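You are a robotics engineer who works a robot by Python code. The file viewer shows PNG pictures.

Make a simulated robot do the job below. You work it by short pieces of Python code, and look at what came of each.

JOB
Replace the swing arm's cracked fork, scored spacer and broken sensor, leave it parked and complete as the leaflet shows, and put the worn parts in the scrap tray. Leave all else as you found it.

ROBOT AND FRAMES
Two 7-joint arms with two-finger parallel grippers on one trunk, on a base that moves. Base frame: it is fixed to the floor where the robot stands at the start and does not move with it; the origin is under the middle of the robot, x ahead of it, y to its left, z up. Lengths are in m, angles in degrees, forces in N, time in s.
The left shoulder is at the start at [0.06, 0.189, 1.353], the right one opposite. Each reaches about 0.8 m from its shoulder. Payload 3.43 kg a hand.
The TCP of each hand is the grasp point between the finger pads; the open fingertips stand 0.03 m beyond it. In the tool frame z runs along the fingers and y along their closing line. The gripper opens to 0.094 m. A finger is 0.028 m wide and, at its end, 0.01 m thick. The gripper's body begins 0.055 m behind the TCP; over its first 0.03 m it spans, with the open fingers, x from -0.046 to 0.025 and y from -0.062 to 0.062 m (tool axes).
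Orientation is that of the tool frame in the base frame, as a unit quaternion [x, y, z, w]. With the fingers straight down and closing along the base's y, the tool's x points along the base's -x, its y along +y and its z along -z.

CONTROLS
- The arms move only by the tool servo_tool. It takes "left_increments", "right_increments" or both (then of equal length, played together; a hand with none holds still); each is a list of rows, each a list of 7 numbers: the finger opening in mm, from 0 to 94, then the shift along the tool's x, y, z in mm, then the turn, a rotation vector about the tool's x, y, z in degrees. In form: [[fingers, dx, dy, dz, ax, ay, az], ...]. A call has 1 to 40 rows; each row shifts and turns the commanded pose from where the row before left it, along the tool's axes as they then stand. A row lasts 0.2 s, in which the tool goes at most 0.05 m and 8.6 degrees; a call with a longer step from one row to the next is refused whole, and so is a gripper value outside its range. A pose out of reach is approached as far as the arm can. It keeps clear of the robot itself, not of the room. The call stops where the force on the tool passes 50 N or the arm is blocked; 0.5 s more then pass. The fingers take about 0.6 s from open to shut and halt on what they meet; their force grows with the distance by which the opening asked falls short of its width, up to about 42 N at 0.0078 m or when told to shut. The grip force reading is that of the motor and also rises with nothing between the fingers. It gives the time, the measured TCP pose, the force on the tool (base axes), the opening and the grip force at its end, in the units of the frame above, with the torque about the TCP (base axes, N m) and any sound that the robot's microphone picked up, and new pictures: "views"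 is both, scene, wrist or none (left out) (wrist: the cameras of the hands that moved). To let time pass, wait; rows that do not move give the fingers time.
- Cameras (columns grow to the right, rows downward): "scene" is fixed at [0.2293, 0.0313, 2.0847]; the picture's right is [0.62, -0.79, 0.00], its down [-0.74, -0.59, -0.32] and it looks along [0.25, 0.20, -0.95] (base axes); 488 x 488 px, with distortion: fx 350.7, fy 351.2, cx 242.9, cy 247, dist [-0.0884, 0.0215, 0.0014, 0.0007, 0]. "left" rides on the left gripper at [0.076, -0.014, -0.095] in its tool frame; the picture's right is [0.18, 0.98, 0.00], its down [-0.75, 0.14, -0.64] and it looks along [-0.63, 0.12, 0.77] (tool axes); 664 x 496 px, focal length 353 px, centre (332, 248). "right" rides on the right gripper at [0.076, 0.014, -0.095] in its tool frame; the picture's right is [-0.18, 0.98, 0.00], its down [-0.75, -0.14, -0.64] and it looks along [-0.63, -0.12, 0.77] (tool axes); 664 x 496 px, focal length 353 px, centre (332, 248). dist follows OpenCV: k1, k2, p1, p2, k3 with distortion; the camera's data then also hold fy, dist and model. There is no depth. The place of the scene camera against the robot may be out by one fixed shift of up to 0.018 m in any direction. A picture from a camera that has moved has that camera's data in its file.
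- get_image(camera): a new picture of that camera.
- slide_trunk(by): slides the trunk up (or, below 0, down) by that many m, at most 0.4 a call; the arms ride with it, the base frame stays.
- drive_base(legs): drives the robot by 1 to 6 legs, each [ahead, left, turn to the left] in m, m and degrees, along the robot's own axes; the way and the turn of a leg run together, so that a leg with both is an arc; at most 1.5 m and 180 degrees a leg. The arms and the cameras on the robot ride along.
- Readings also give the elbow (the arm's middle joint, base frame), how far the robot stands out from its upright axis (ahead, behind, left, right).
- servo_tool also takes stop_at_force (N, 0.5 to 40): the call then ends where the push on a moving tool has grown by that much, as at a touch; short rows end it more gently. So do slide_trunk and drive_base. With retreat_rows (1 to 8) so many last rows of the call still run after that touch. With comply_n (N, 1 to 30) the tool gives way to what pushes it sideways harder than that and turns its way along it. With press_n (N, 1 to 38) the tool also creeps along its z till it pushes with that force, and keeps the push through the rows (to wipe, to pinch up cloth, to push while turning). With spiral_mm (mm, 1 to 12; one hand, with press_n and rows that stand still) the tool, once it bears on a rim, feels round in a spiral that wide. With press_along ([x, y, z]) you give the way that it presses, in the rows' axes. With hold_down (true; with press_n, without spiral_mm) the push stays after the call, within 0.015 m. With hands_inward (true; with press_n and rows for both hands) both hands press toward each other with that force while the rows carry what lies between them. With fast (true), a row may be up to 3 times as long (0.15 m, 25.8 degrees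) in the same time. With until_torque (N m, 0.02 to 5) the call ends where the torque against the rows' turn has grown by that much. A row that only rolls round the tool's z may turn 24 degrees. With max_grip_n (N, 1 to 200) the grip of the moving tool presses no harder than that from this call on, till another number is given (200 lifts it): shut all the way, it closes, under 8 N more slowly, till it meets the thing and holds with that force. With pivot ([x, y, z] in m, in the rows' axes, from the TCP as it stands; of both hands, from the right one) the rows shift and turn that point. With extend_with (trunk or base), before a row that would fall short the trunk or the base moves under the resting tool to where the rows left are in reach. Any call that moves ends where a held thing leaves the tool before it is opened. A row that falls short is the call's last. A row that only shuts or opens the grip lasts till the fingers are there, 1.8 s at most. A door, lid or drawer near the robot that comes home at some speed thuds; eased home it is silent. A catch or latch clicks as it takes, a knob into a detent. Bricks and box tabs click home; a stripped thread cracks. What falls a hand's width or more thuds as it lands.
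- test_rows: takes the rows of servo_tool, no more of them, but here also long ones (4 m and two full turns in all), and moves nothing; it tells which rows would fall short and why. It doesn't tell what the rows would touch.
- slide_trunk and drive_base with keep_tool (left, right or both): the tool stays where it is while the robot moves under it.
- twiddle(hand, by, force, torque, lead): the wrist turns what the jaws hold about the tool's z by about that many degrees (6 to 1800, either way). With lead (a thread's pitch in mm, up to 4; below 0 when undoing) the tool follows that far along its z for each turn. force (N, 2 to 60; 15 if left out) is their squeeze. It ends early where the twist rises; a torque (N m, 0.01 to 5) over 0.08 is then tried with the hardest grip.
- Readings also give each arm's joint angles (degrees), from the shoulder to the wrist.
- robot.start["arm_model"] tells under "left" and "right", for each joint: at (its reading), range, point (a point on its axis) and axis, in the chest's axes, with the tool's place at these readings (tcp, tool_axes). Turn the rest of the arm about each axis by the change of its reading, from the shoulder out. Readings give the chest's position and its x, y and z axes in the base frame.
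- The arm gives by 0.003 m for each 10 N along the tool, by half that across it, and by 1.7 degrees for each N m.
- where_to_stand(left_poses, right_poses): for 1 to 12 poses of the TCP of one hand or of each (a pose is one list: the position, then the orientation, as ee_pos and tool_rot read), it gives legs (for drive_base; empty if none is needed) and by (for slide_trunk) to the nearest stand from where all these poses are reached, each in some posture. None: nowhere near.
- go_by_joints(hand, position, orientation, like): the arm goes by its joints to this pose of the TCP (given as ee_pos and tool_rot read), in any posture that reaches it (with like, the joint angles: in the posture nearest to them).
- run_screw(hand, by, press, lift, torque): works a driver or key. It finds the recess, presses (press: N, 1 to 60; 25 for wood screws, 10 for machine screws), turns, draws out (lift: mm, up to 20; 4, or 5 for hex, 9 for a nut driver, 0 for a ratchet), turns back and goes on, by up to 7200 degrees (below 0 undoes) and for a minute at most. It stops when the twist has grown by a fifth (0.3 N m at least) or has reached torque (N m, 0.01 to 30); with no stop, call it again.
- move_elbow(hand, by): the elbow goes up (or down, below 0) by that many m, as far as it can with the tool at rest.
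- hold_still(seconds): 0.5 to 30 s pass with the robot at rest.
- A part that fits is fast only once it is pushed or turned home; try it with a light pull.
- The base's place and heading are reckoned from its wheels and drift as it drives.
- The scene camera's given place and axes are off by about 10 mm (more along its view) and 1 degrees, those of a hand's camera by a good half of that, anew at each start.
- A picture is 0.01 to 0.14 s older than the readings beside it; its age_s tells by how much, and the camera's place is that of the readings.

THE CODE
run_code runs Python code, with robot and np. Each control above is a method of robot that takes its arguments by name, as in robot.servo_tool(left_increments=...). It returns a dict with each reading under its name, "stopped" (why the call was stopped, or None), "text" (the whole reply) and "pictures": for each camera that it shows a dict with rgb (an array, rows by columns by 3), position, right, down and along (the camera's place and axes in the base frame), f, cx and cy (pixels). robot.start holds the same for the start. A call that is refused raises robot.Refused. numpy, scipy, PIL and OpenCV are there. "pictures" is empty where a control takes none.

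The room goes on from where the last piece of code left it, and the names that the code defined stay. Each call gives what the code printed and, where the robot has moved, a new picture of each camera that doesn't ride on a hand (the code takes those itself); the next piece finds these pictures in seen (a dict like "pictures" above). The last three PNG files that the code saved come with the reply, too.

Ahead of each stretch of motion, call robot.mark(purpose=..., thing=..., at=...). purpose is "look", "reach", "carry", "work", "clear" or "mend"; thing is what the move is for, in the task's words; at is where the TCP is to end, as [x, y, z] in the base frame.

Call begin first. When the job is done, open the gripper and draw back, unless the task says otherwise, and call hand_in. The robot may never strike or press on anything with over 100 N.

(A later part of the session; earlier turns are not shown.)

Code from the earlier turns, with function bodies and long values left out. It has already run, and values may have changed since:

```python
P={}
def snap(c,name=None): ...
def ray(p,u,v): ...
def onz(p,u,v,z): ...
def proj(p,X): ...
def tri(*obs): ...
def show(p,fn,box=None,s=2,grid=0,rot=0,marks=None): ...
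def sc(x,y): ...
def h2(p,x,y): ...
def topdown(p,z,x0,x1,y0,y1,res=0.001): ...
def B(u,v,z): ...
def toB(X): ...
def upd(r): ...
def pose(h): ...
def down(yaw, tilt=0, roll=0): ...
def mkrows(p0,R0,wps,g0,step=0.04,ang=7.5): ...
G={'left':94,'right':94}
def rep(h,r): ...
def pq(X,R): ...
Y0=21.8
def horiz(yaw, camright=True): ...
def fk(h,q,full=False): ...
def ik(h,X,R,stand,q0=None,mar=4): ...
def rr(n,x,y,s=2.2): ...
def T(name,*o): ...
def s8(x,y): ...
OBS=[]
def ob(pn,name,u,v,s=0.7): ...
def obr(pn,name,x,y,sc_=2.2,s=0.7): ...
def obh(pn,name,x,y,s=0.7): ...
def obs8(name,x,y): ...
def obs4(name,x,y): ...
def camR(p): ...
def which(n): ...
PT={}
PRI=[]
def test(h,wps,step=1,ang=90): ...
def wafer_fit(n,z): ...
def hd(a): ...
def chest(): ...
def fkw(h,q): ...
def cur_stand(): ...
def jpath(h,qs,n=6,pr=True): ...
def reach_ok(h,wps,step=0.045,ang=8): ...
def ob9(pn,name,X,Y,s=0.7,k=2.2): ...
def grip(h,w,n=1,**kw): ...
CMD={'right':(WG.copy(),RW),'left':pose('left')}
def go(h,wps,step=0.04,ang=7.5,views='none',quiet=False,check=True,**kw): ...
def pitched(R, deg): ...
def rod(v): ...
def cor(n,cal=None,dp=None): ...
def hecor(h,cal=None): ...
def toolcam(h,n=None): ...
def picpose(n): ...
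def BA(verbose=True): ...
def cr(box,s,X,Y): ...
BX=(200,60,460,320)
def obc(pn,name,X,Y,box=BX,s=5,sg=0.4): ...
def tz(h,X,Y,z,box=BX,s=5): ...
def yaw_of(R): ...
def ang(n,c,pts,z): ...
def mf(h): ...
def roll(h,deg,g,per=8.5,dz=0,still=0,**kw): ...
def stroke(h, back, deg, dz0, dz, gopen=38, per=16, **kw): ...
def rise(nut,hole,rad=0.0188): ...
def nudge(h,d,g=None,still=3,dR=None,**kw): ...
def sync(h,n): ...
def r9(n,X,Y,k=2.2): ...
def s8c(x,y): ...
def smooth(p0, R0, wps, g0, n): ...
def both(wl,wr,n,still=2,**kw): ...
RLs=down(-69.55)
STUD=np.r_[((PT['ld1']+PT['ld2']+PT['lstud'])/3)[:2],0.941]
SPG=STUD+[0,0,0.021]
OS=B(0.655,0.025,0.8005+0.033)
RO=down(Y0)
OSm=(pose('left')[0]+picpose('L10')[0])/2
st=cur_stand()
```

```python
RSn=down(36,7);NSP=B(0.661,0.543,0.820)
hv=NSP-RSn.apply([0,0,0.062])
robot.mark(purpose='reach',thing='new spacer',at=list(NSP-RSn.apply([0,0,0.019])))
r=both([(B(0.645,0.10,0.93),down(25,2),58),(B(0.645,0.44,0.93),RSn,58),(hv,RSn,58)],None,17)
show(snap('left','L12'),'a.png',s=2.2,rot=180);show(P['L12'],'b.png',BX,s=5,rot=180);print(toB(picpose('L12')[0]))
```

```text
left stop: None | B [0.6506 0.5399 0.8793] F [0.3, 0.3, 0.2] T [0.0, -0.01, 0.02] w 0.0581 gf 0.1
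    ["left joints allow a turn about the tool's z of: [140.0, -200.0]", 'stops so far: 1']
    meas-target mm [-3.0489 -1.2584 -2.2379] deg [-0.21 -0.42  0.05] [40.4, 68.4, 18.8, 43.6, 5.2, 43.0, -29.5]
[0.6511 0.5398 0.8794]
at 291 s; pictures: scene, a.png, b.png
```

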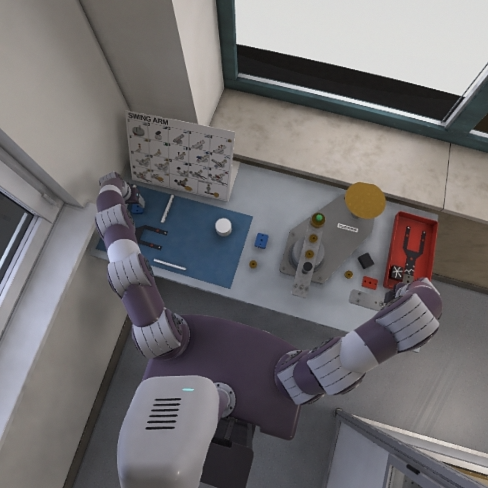

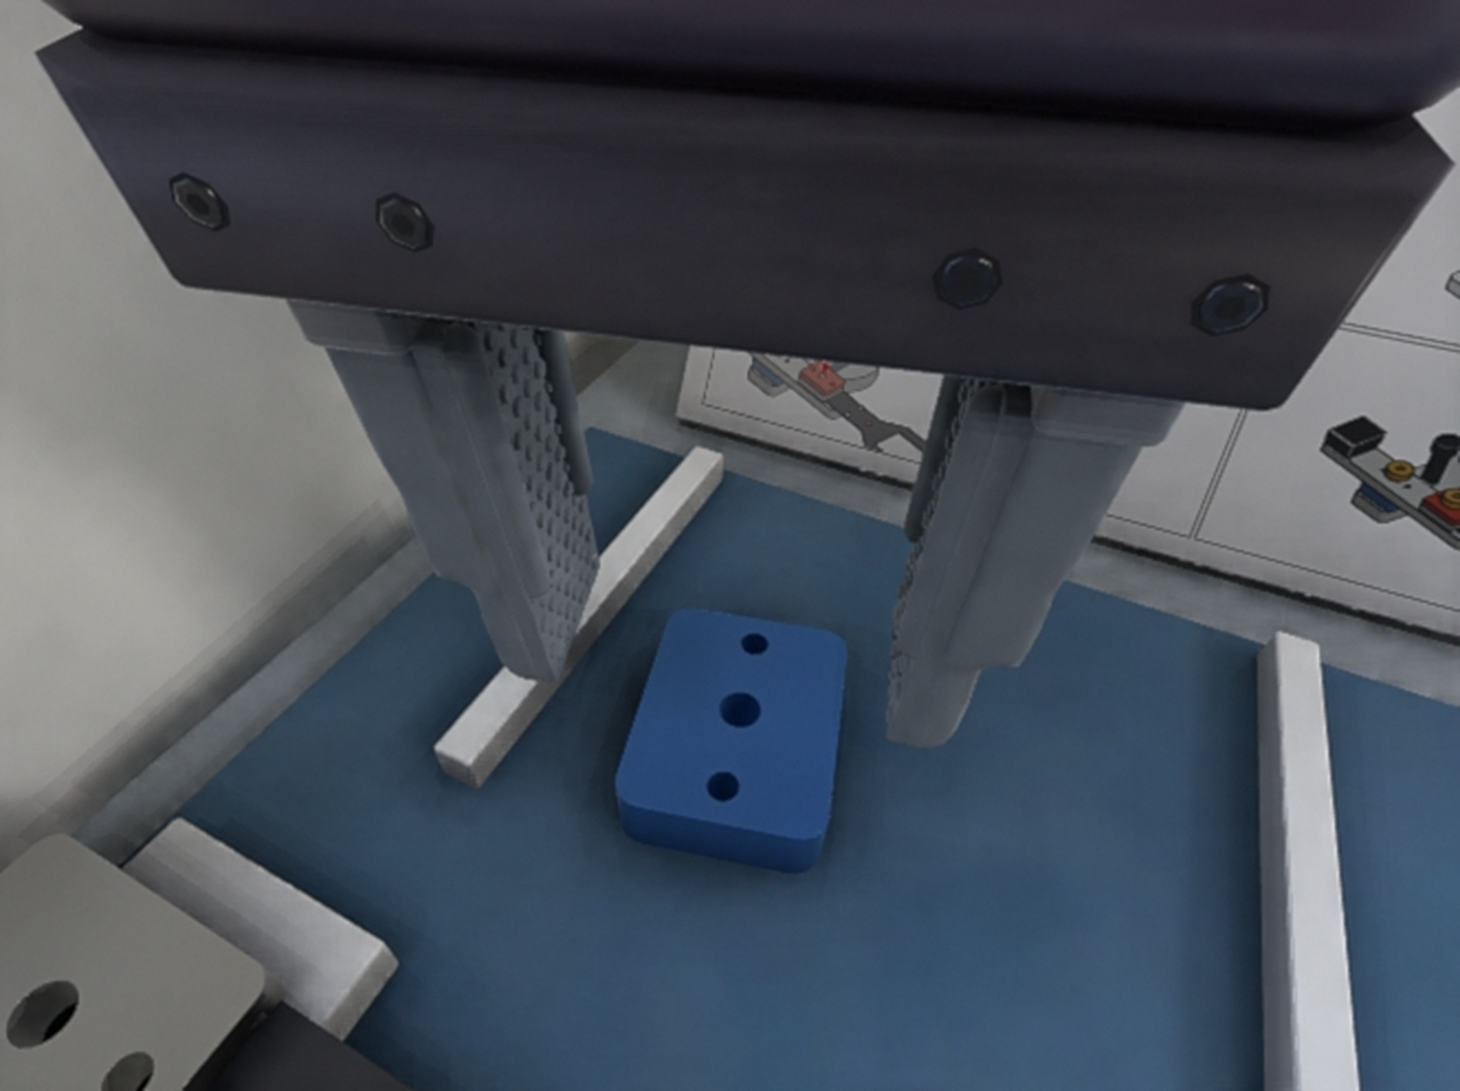

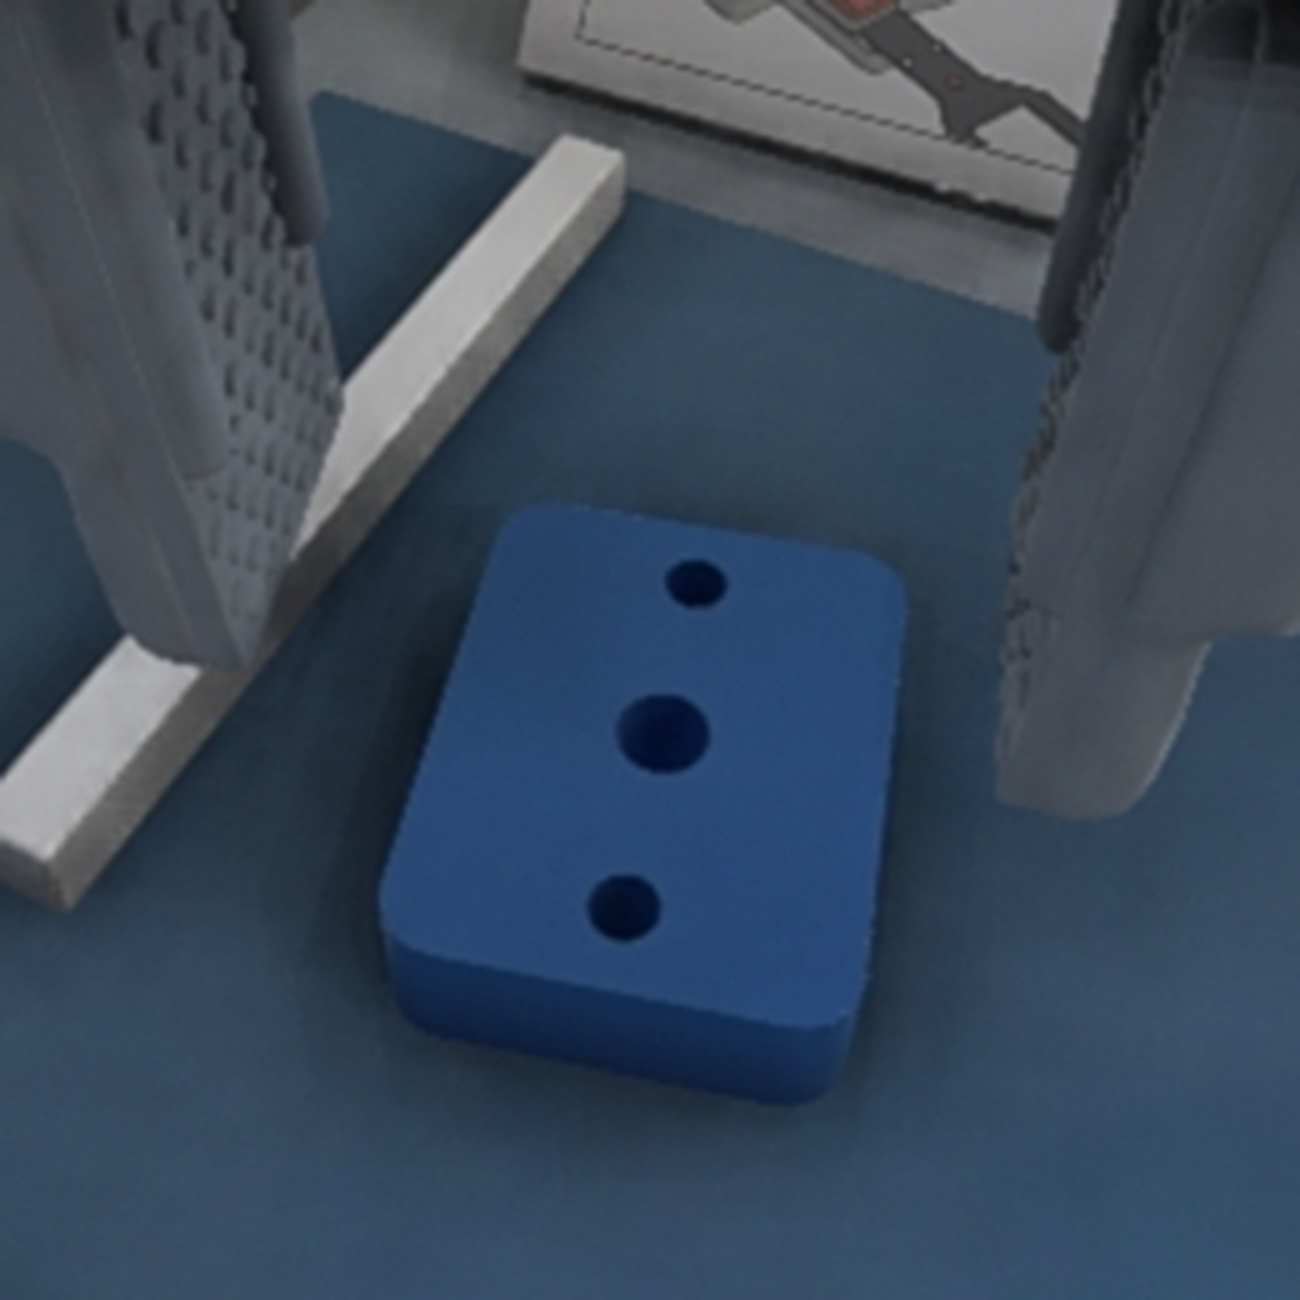

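```python
obc('L12','bh1',624,907);obc('L12','bh2',663,733);obc('L12','bh3',696,583);obr('L12','matBL',590,429);obr('L12','fh2',42,1014,s=1);obr('L12','fh1',128,1075,s=1.5)
PRI.append(lambda d:np.array([d['bh1'][2]-d['bh2'][2],d['bh3'][2]-d['bh2'][2],np.linalg.norm(d['bh1']-d['bh3'])-0.038])/0.0002)
BA()
for n in('bh1','bh2','bh3','fh1','fh2','matBL'):print(n,toB(PT[n]))
d=PT['bh3']-PT['bh1'];ys=np.degrees(np.arctan2(d[1],d[0]));print(ys)
print('bar',[toB(onz(cor('L12'),*cr(BX,5,*xy),0.8035)) for xy in((70,908),(625,200))])
sync('left','L12');RSn=down(ys,7)
NG2=PT['bh2']-RSn.apply([0,0,0.0195])
r=go('left',[(NG2-RSn.apply([0,0,0.02]),RSn,55,0.015),(NG2,RSn,54,0.006),(NG2,RSn,54)])
show(snap('left','L13'),'a.png',BX,s=5,rot=180);print(toB(picpose('L13')[0]))
```

```text
cost 71.5 771 bad [('L5', 'fh2', array([ 1.6, -0.1])), ('R5', 'sBB', array([-0.5,  1.5]))]
left [ 0.1209  0.1158 -1.3863] [ 0.5833  0.0733 -0.0004]
right [-2.0606  0.5989 11.2327] [ 0.9288  0.4935 -0.4027]
scene [-10.1165   3.5277  -9.1244] [-0.6221 -0.6561  0.9339]
odo [ 0.002  -0.0002 -0.0006] [-0.0002  0.0011 -0.0027] {'s1': array([ 0.0242,  0.0396, -0.065 ]), 's2': array([ 0.0241,  0.0218, -0.0649]), 't1': array([0.0137, 0.0478, 0.028 ]), 't2': array([-0.0136,  0.0476,  0.0278])}
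bh1 [0.6433 0.5361 0.8213]
bh2 [0.6616 0.5406 0.8213]
bh3 [0.6802 0.5451 0.8212]
fh1 [0.5596 0.5955 0.8253]
fh2 [0.5596 0.6132 0.8273]
matBL [0.7579 0.6419 0.8033]
35.47712016869072
bar [array([0.6284, 0.5895, 0.8035]), array([0.7553, 0.5881, 0.8035])]
left stop: None | B [0.6608 0.5412 0.8508] F [-2.2, -1.0, 18.0] T [-0.62, -0.15, -0.03] w 0.0542 gf 0.2
    ["left joints allow a turn about the tool's z of: [140.0, -200.0]", 'stops so far: 1']
    meas-target mm [ 1.5486  1.1553 10.1834] deg [-0.53 -0.03 -0.16]
[0.6603 0.5412 0.8508]
at 293 s; pictures: scene, a.png
```

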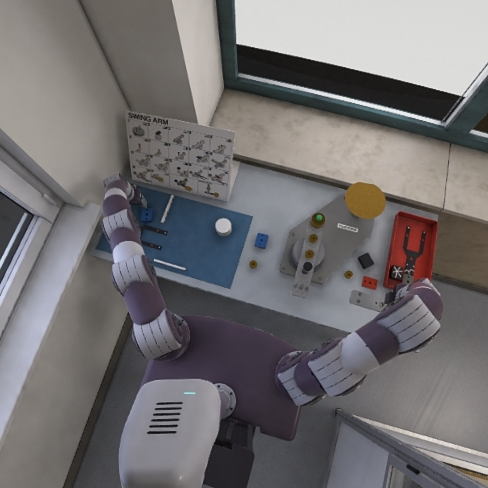

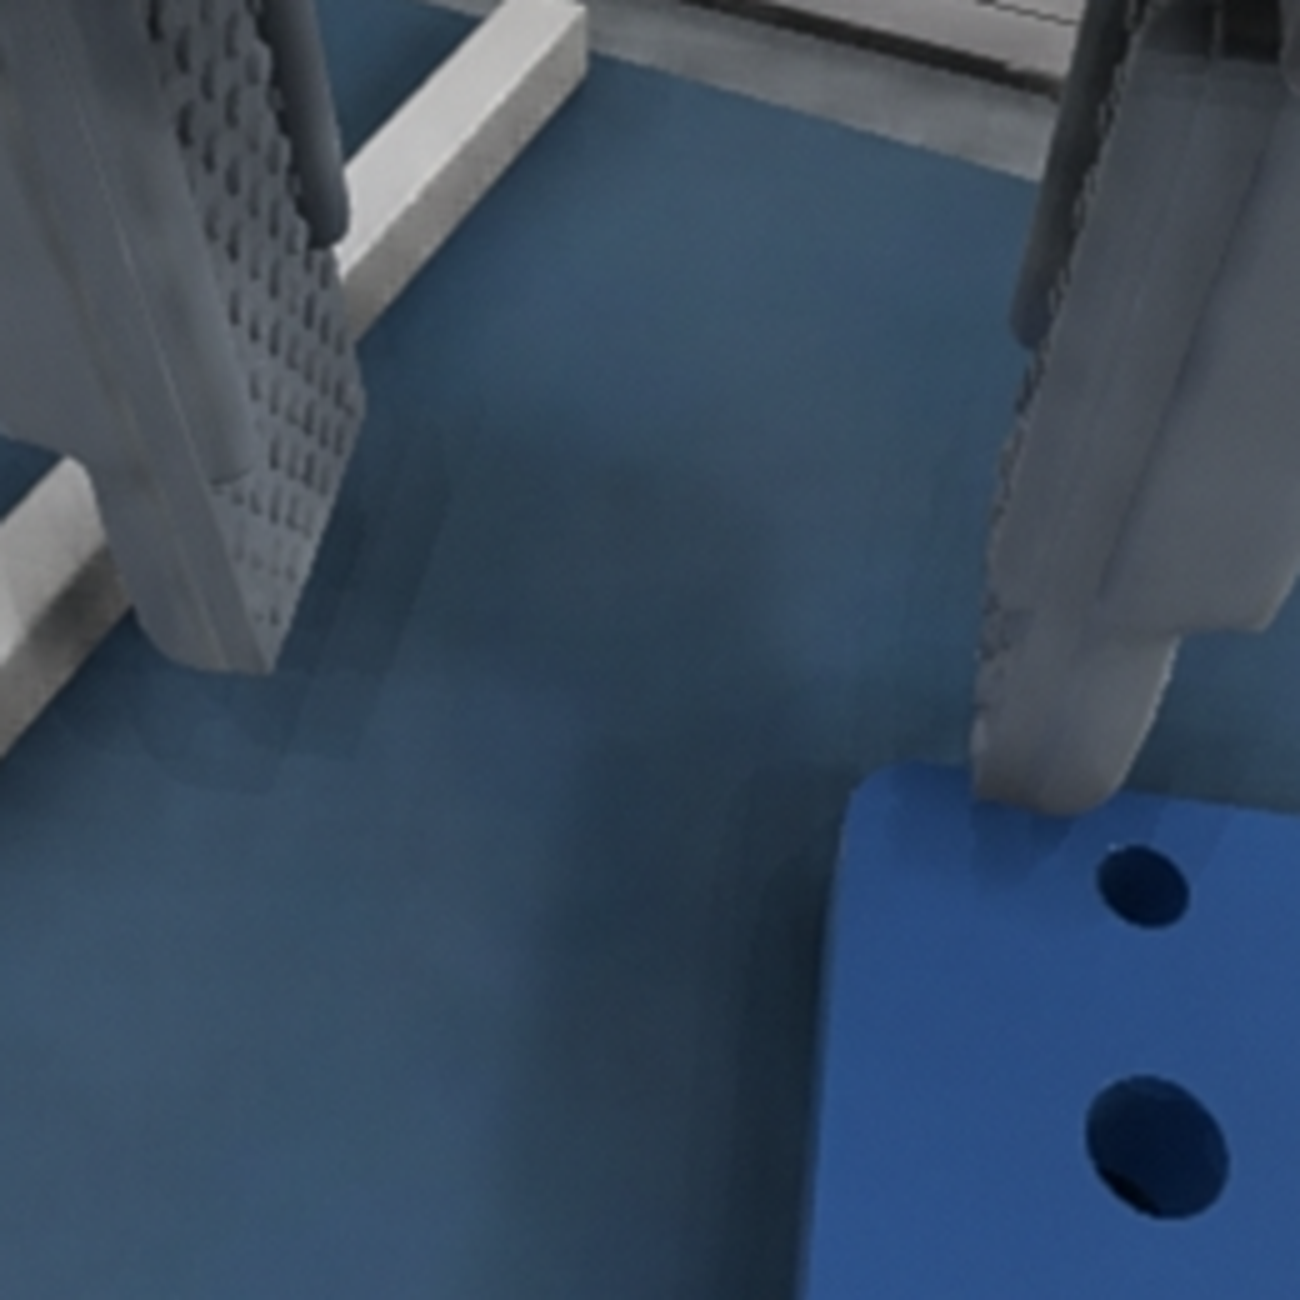

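```python
robot.mark(purpose='mend',thing='new spacer',at=list(NG2+[0,0,0.04]))
print([toB(onz(cor('L13'),*cr(BX,5,*xy),0.8205)) for xy in((1143,886),(1157,1147))])
r=go('left',[(NG2+[0,0,0.022],RSn,54,0.008),(NG2+B(-0.02,-0.03,0.042),RSn,56,0.02),(NG2+B(-0.02,-0.03,0.042),RSn,56)])
show(snap('left','L14'),'a.png',s=2.2,rot=180);show(P['L14'],'b.png',BX,s=5,rot=180);print(toB(picpose('L14')[0]))
show(snap('scene','S6'),'c.png',(80,150,450,350),4)
```

```text
[array([0.6551, 0.4976, 0.8205]), array([0.6367, 0.4926, 0.8205])]
left stop: None | B [0.6374 0.5112 0.8827] F [0.3, -0.6, 0.4] T [0.0, 0.0, -0.02] w 0.0559 gf 0.0
    ["left joints allow a turn about the tool's z of: [140.0, -200.0]", 'stops so far: 1']
    meas-target mm [-1.8483  1.202   0.0834] deg [0.22 0.2  0.14]
[0.6373 0.5117 0.8826]
at 295 s; pictures: scene, a.png, b.png, c.png
```

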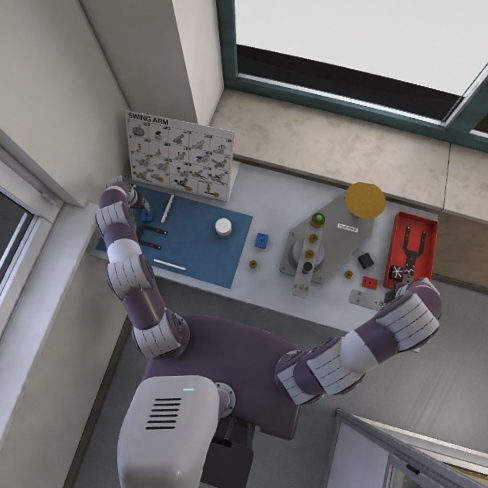

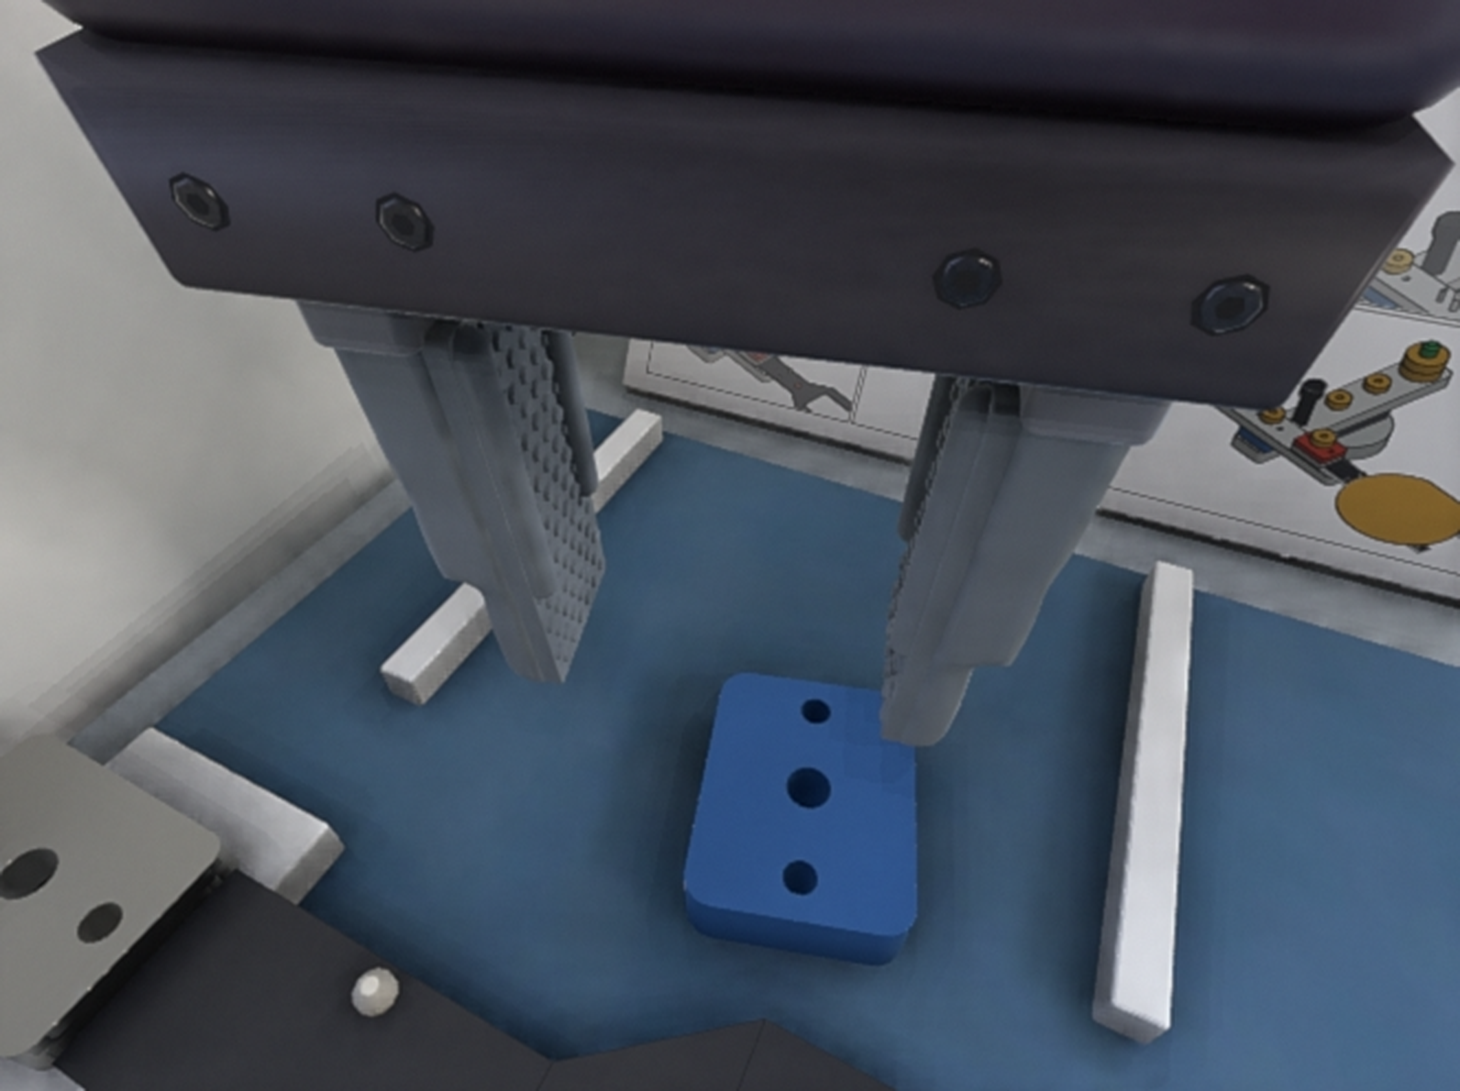

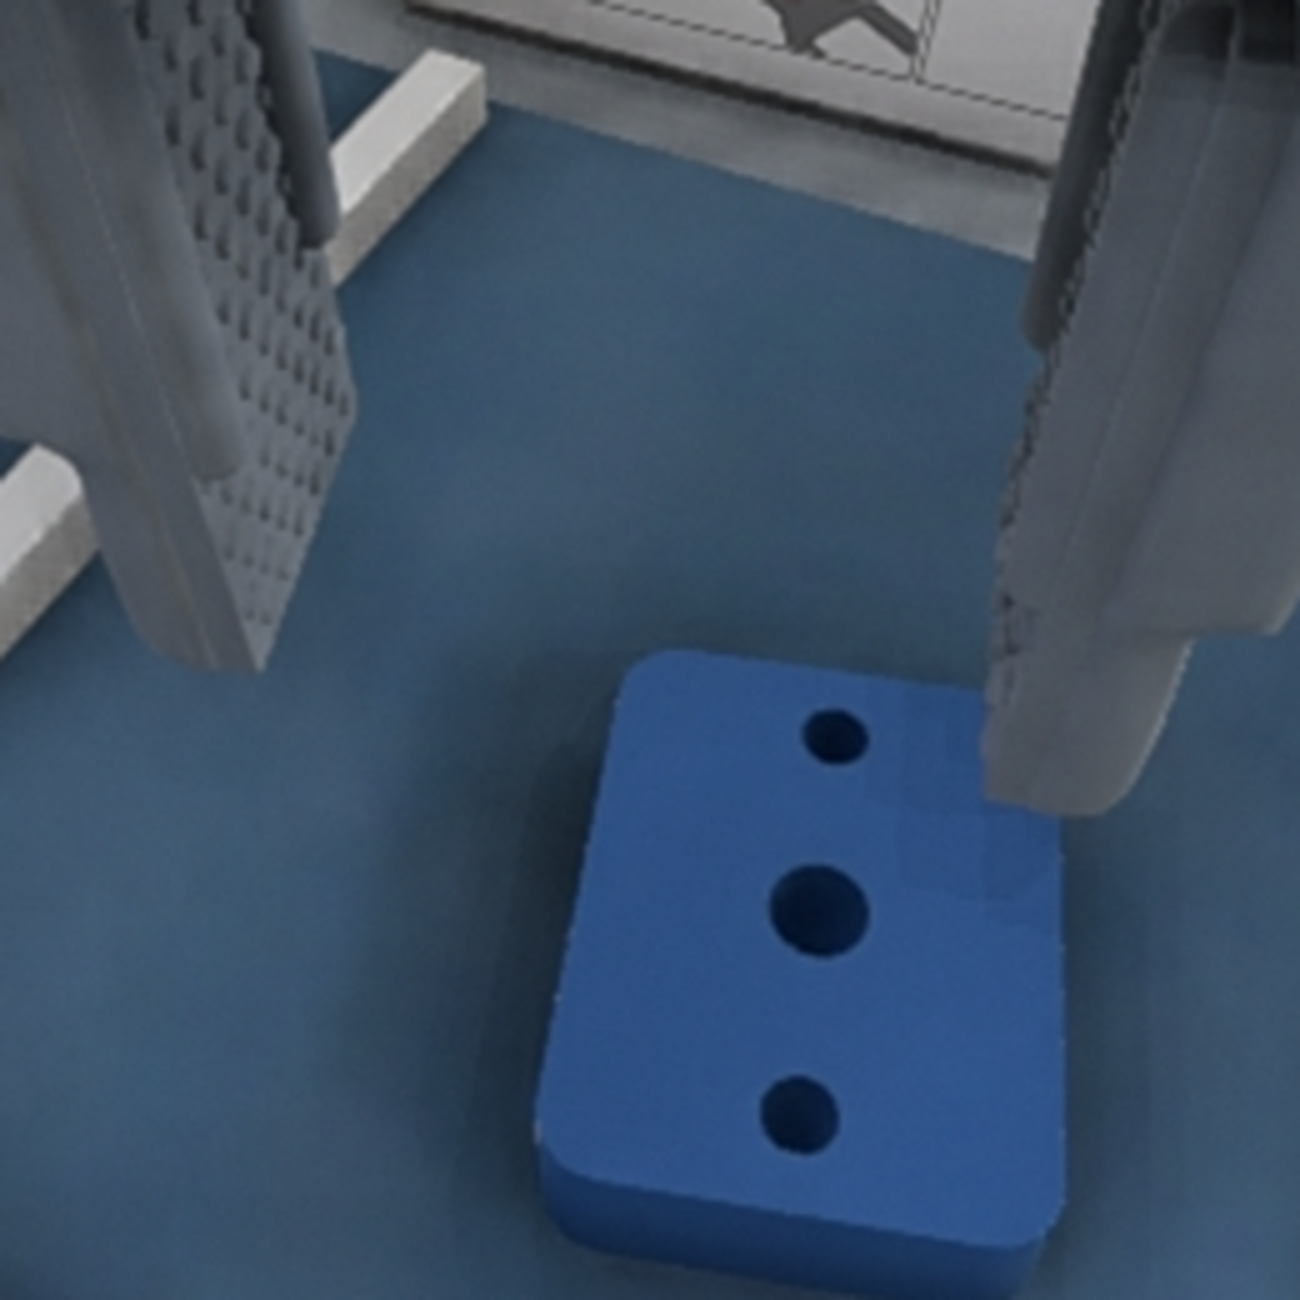

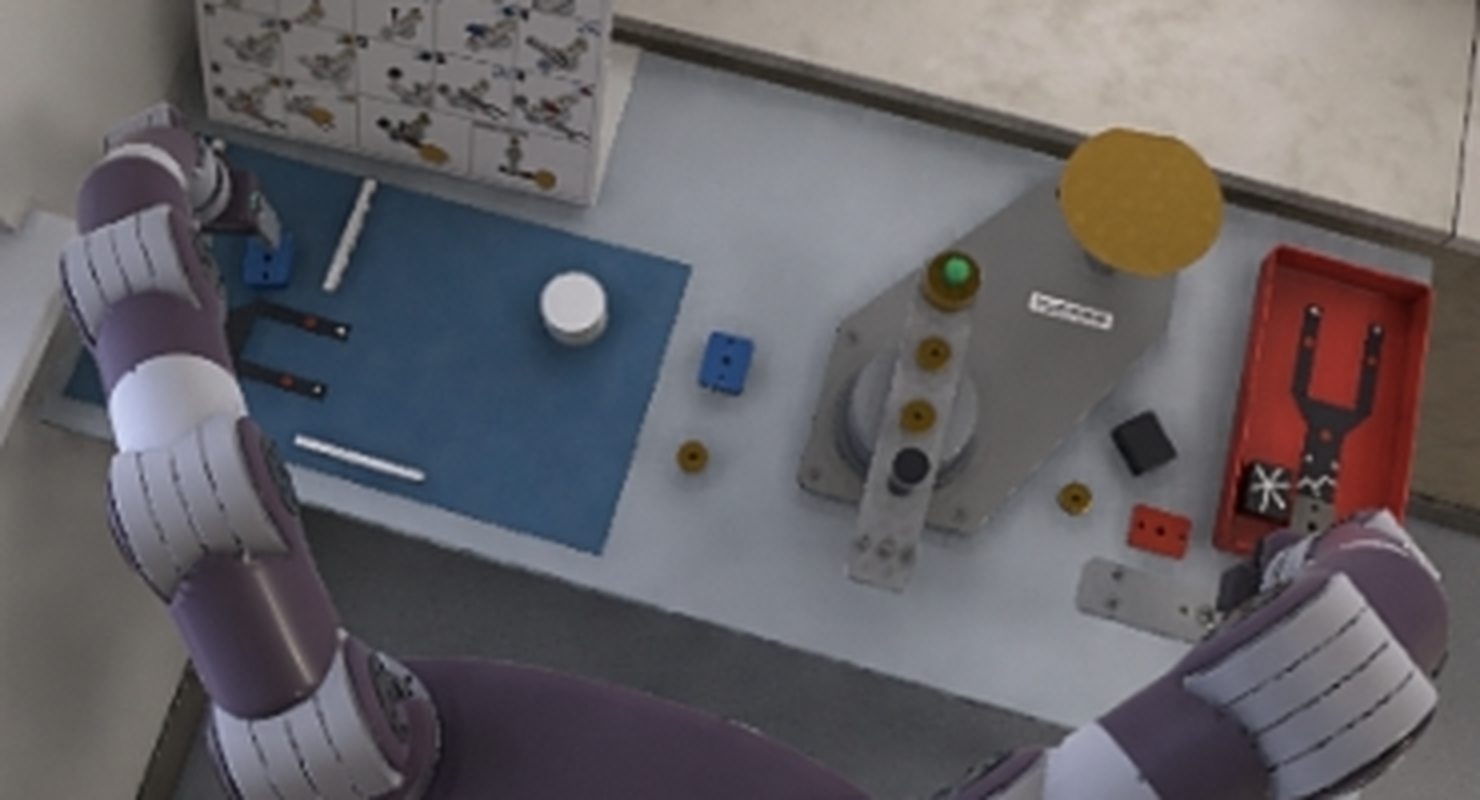

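```python
hs=[onz(cor('L14'),*cr(BX,5,*xy),0.8205) for xy in((800,1115),(819,910),(836,736))];print([toB(h) for h in hs],np.linalg.norm(hs[2]-hs[0]))
obr('L14','fh2',27,873,s=1);obr('L14','fh1',100,922,s=.7);obr('L14','pinNB',372,988,s=1.5)
d=hs[2]-hs[0];ys=np.degrees(np.arctan2(d[1],d[0]));print(ys)
sync('left','L14');RSn=down(ys);NG2=hs[1]+[0,0,0.0205]
robot.mark(purpose='reach',thing='new spacer',at=list(NG2))
r=go('left',[(NG2+[0,0,0.022],RSn,57,0.012),(NG2,RSn,56,0.005)],stop_at_force=4)
show(snap('left','L15'),'a.png',BX,s=5,rot=180);print(toB(picpose('L15')[0]))
```

```text
[array([0.6196, 0.4879, 0.8205]), array([0.6379, 0.4929, 0.8205]), array([0.6564, 0.4979, 0.8205])] 0.03812695052052699
36.93508944031013
left stop: None | B [0.6401 0.4927 0.8404] F [0.2, -0.5, -1.1] T [0.0, -0.02, 0.02] w 0.0559 gf 0.0
    ["left joints allow a turn about the tool's z of: [150.0, -190.0]", 'stops so far: 1']
    meas-target mm [ 2.1735 -0.1921 -0.6   ] deg [-0.29  0.14 -0.46]
[0.6379 0.4914 0.8401]
at 297 s; pictures: scene, a.png
```

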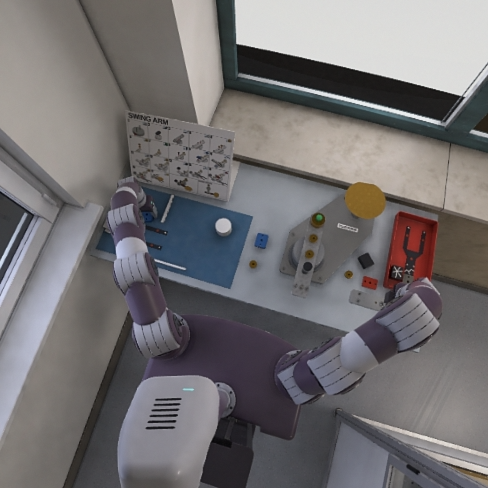

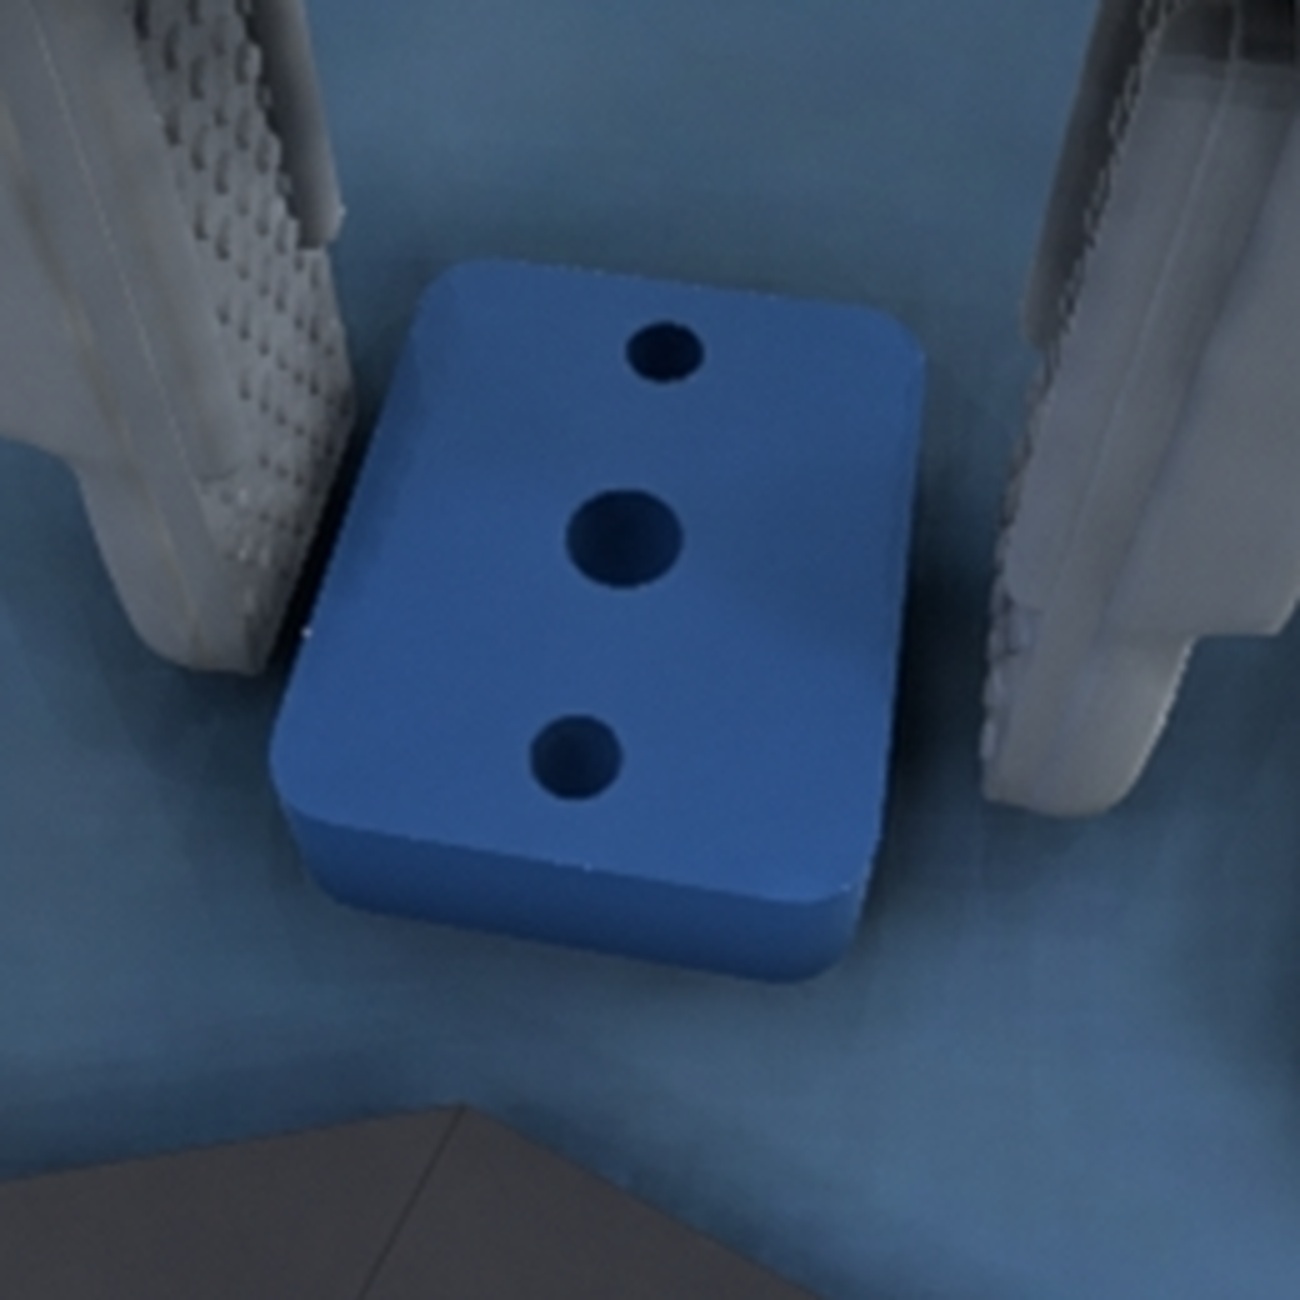

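```python
r=grip('left',0)
show(snap('left','L16'),'a.png',BX,s=5,rot=180)
robot.mark(purpose='carry',thing='new spacer',at=list(SPG))
HV=STUD+[0,0,0.067]
r=both([(NG2+[0,0,0.06],RSn,0),(B(0.59,0.33,0.99),down(10),0),(B(0.49,-0.04,1.02),down(-62),0),(HV+B(0,0.01,0.004),RLs,0),(HV,RLs,0)],None,27,still=3)
show(snap('left','L17'),'b.png',s=2.2,rot=180);show(P['L17'],'c.png',BX,s=5,rot=180);print(toB(picpose('L17')[0]))
```

```text
left stop: None | B [0.6399 0.4923 0.8408] F [-0.2, -0.1, 0.8] T [-0.01, 0.01, 0.02] w 0.0432 gf 42.2
    ["left joints allow a turn about the tool's z of: [150.0, -190.0]", 'stops so far: 1']
left stop: None | B [ 0.49   -0.1523  1.0088] F [1.0, -0.3, -2.0] T [0.01, 0.0, -0.02] w 0.0432 gf 42.0
    ["left joints allow a turn about the tool's z of: [130.0, -210.0]", 'stops so far: 1']
    meas-target mm [0.8451 0.6855 0.8   ] deg [-0.41  0.01 -0.34] [-50.7, 28.7, 30.4, 79.2, 0.6, 41.4, -41.2]
[ 0.4907 -0.1514  1.01  ]
at 305 s; pictures: scene, a.png, b.png, c.png
```

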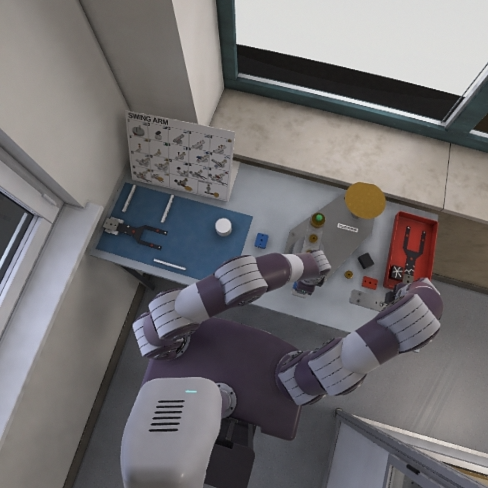

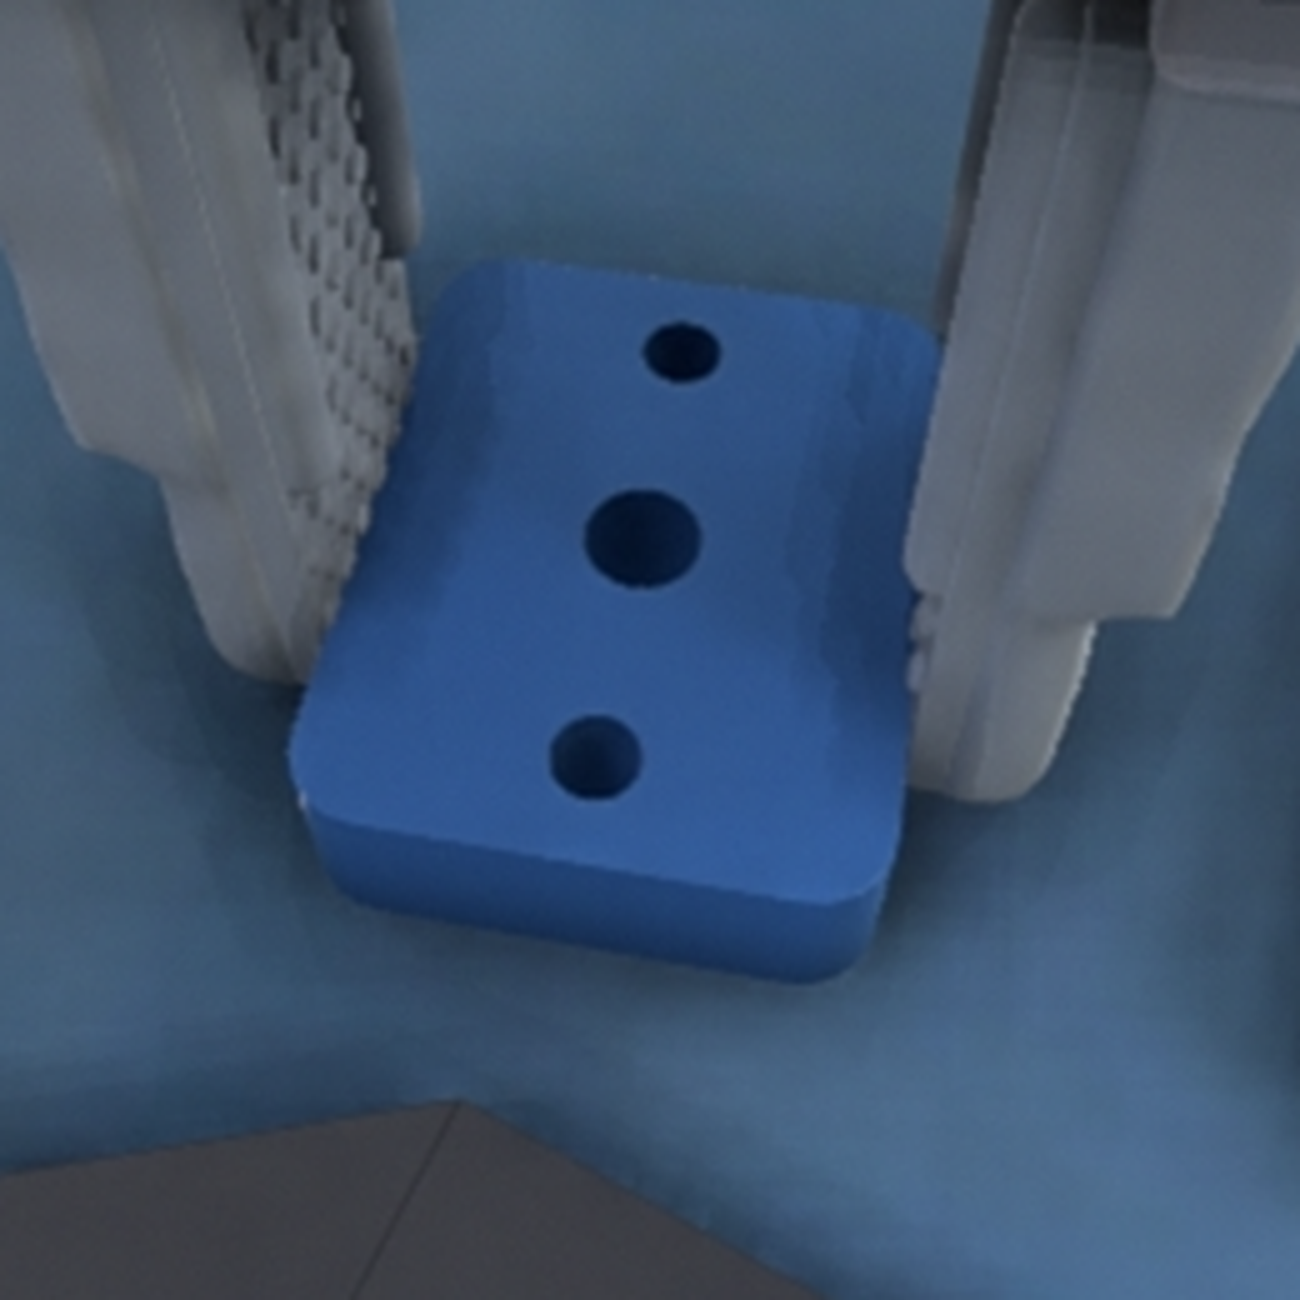

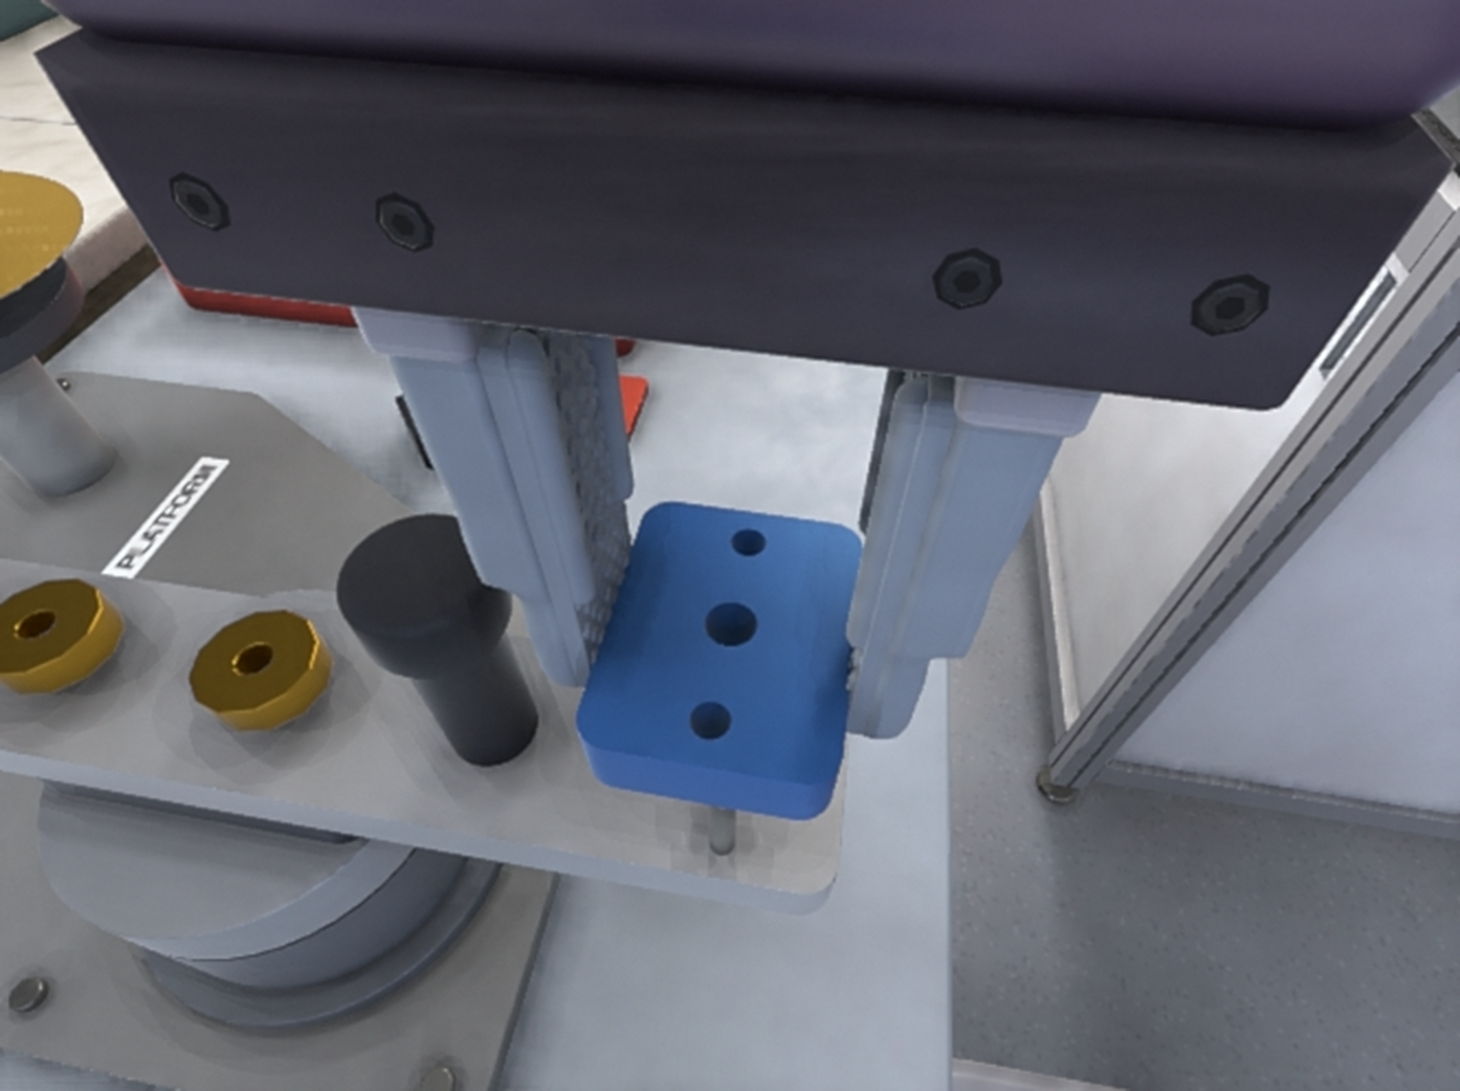

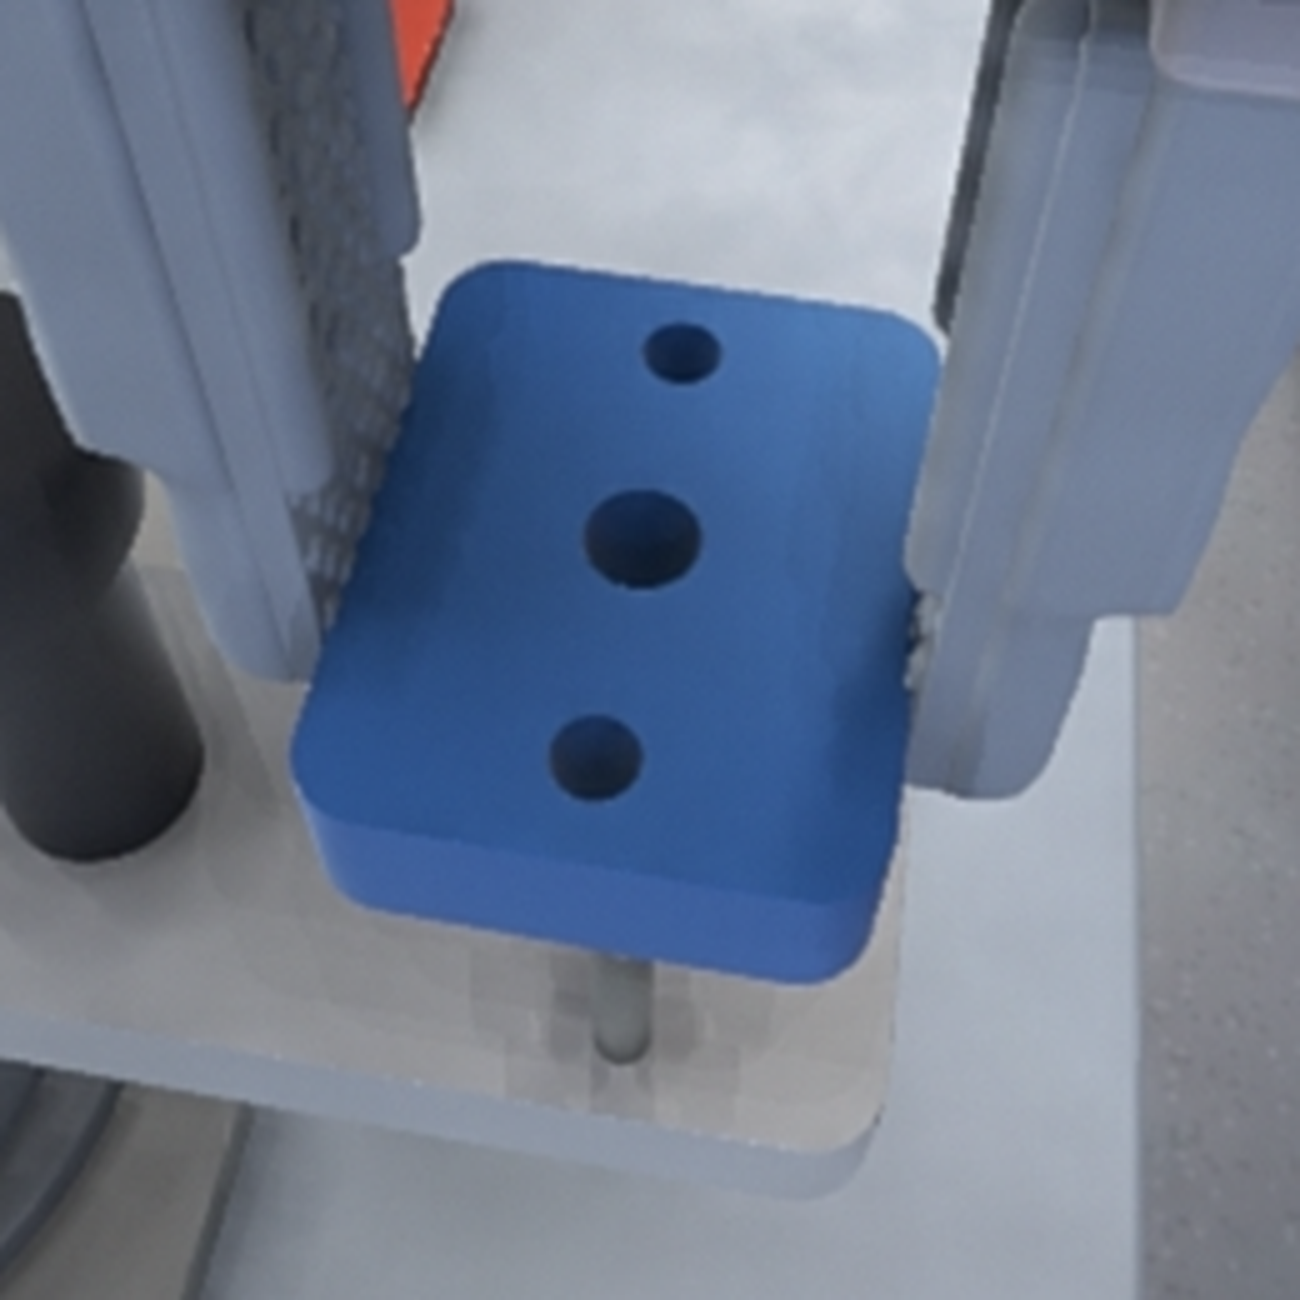

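```python
import inspect
print(toB(pose('left')[0]), G, toB(CMD['left'][0]), toB(CMD['right'][0]))
show(P['L17'],'a.png',(0,0,664,496),2.2,rot=180)
show(P['L9'],'b.png',(0,0,664,496),2.2,rot=180)
```

```text
[ 0.49   -0.1523  1.0088] {'left': 0, 'right': 0} [ 0.4892 -0.1529  1.008 ] [ 0.49  -0.43   1.015]
at 305 s; pictures: a.png, b.png
```

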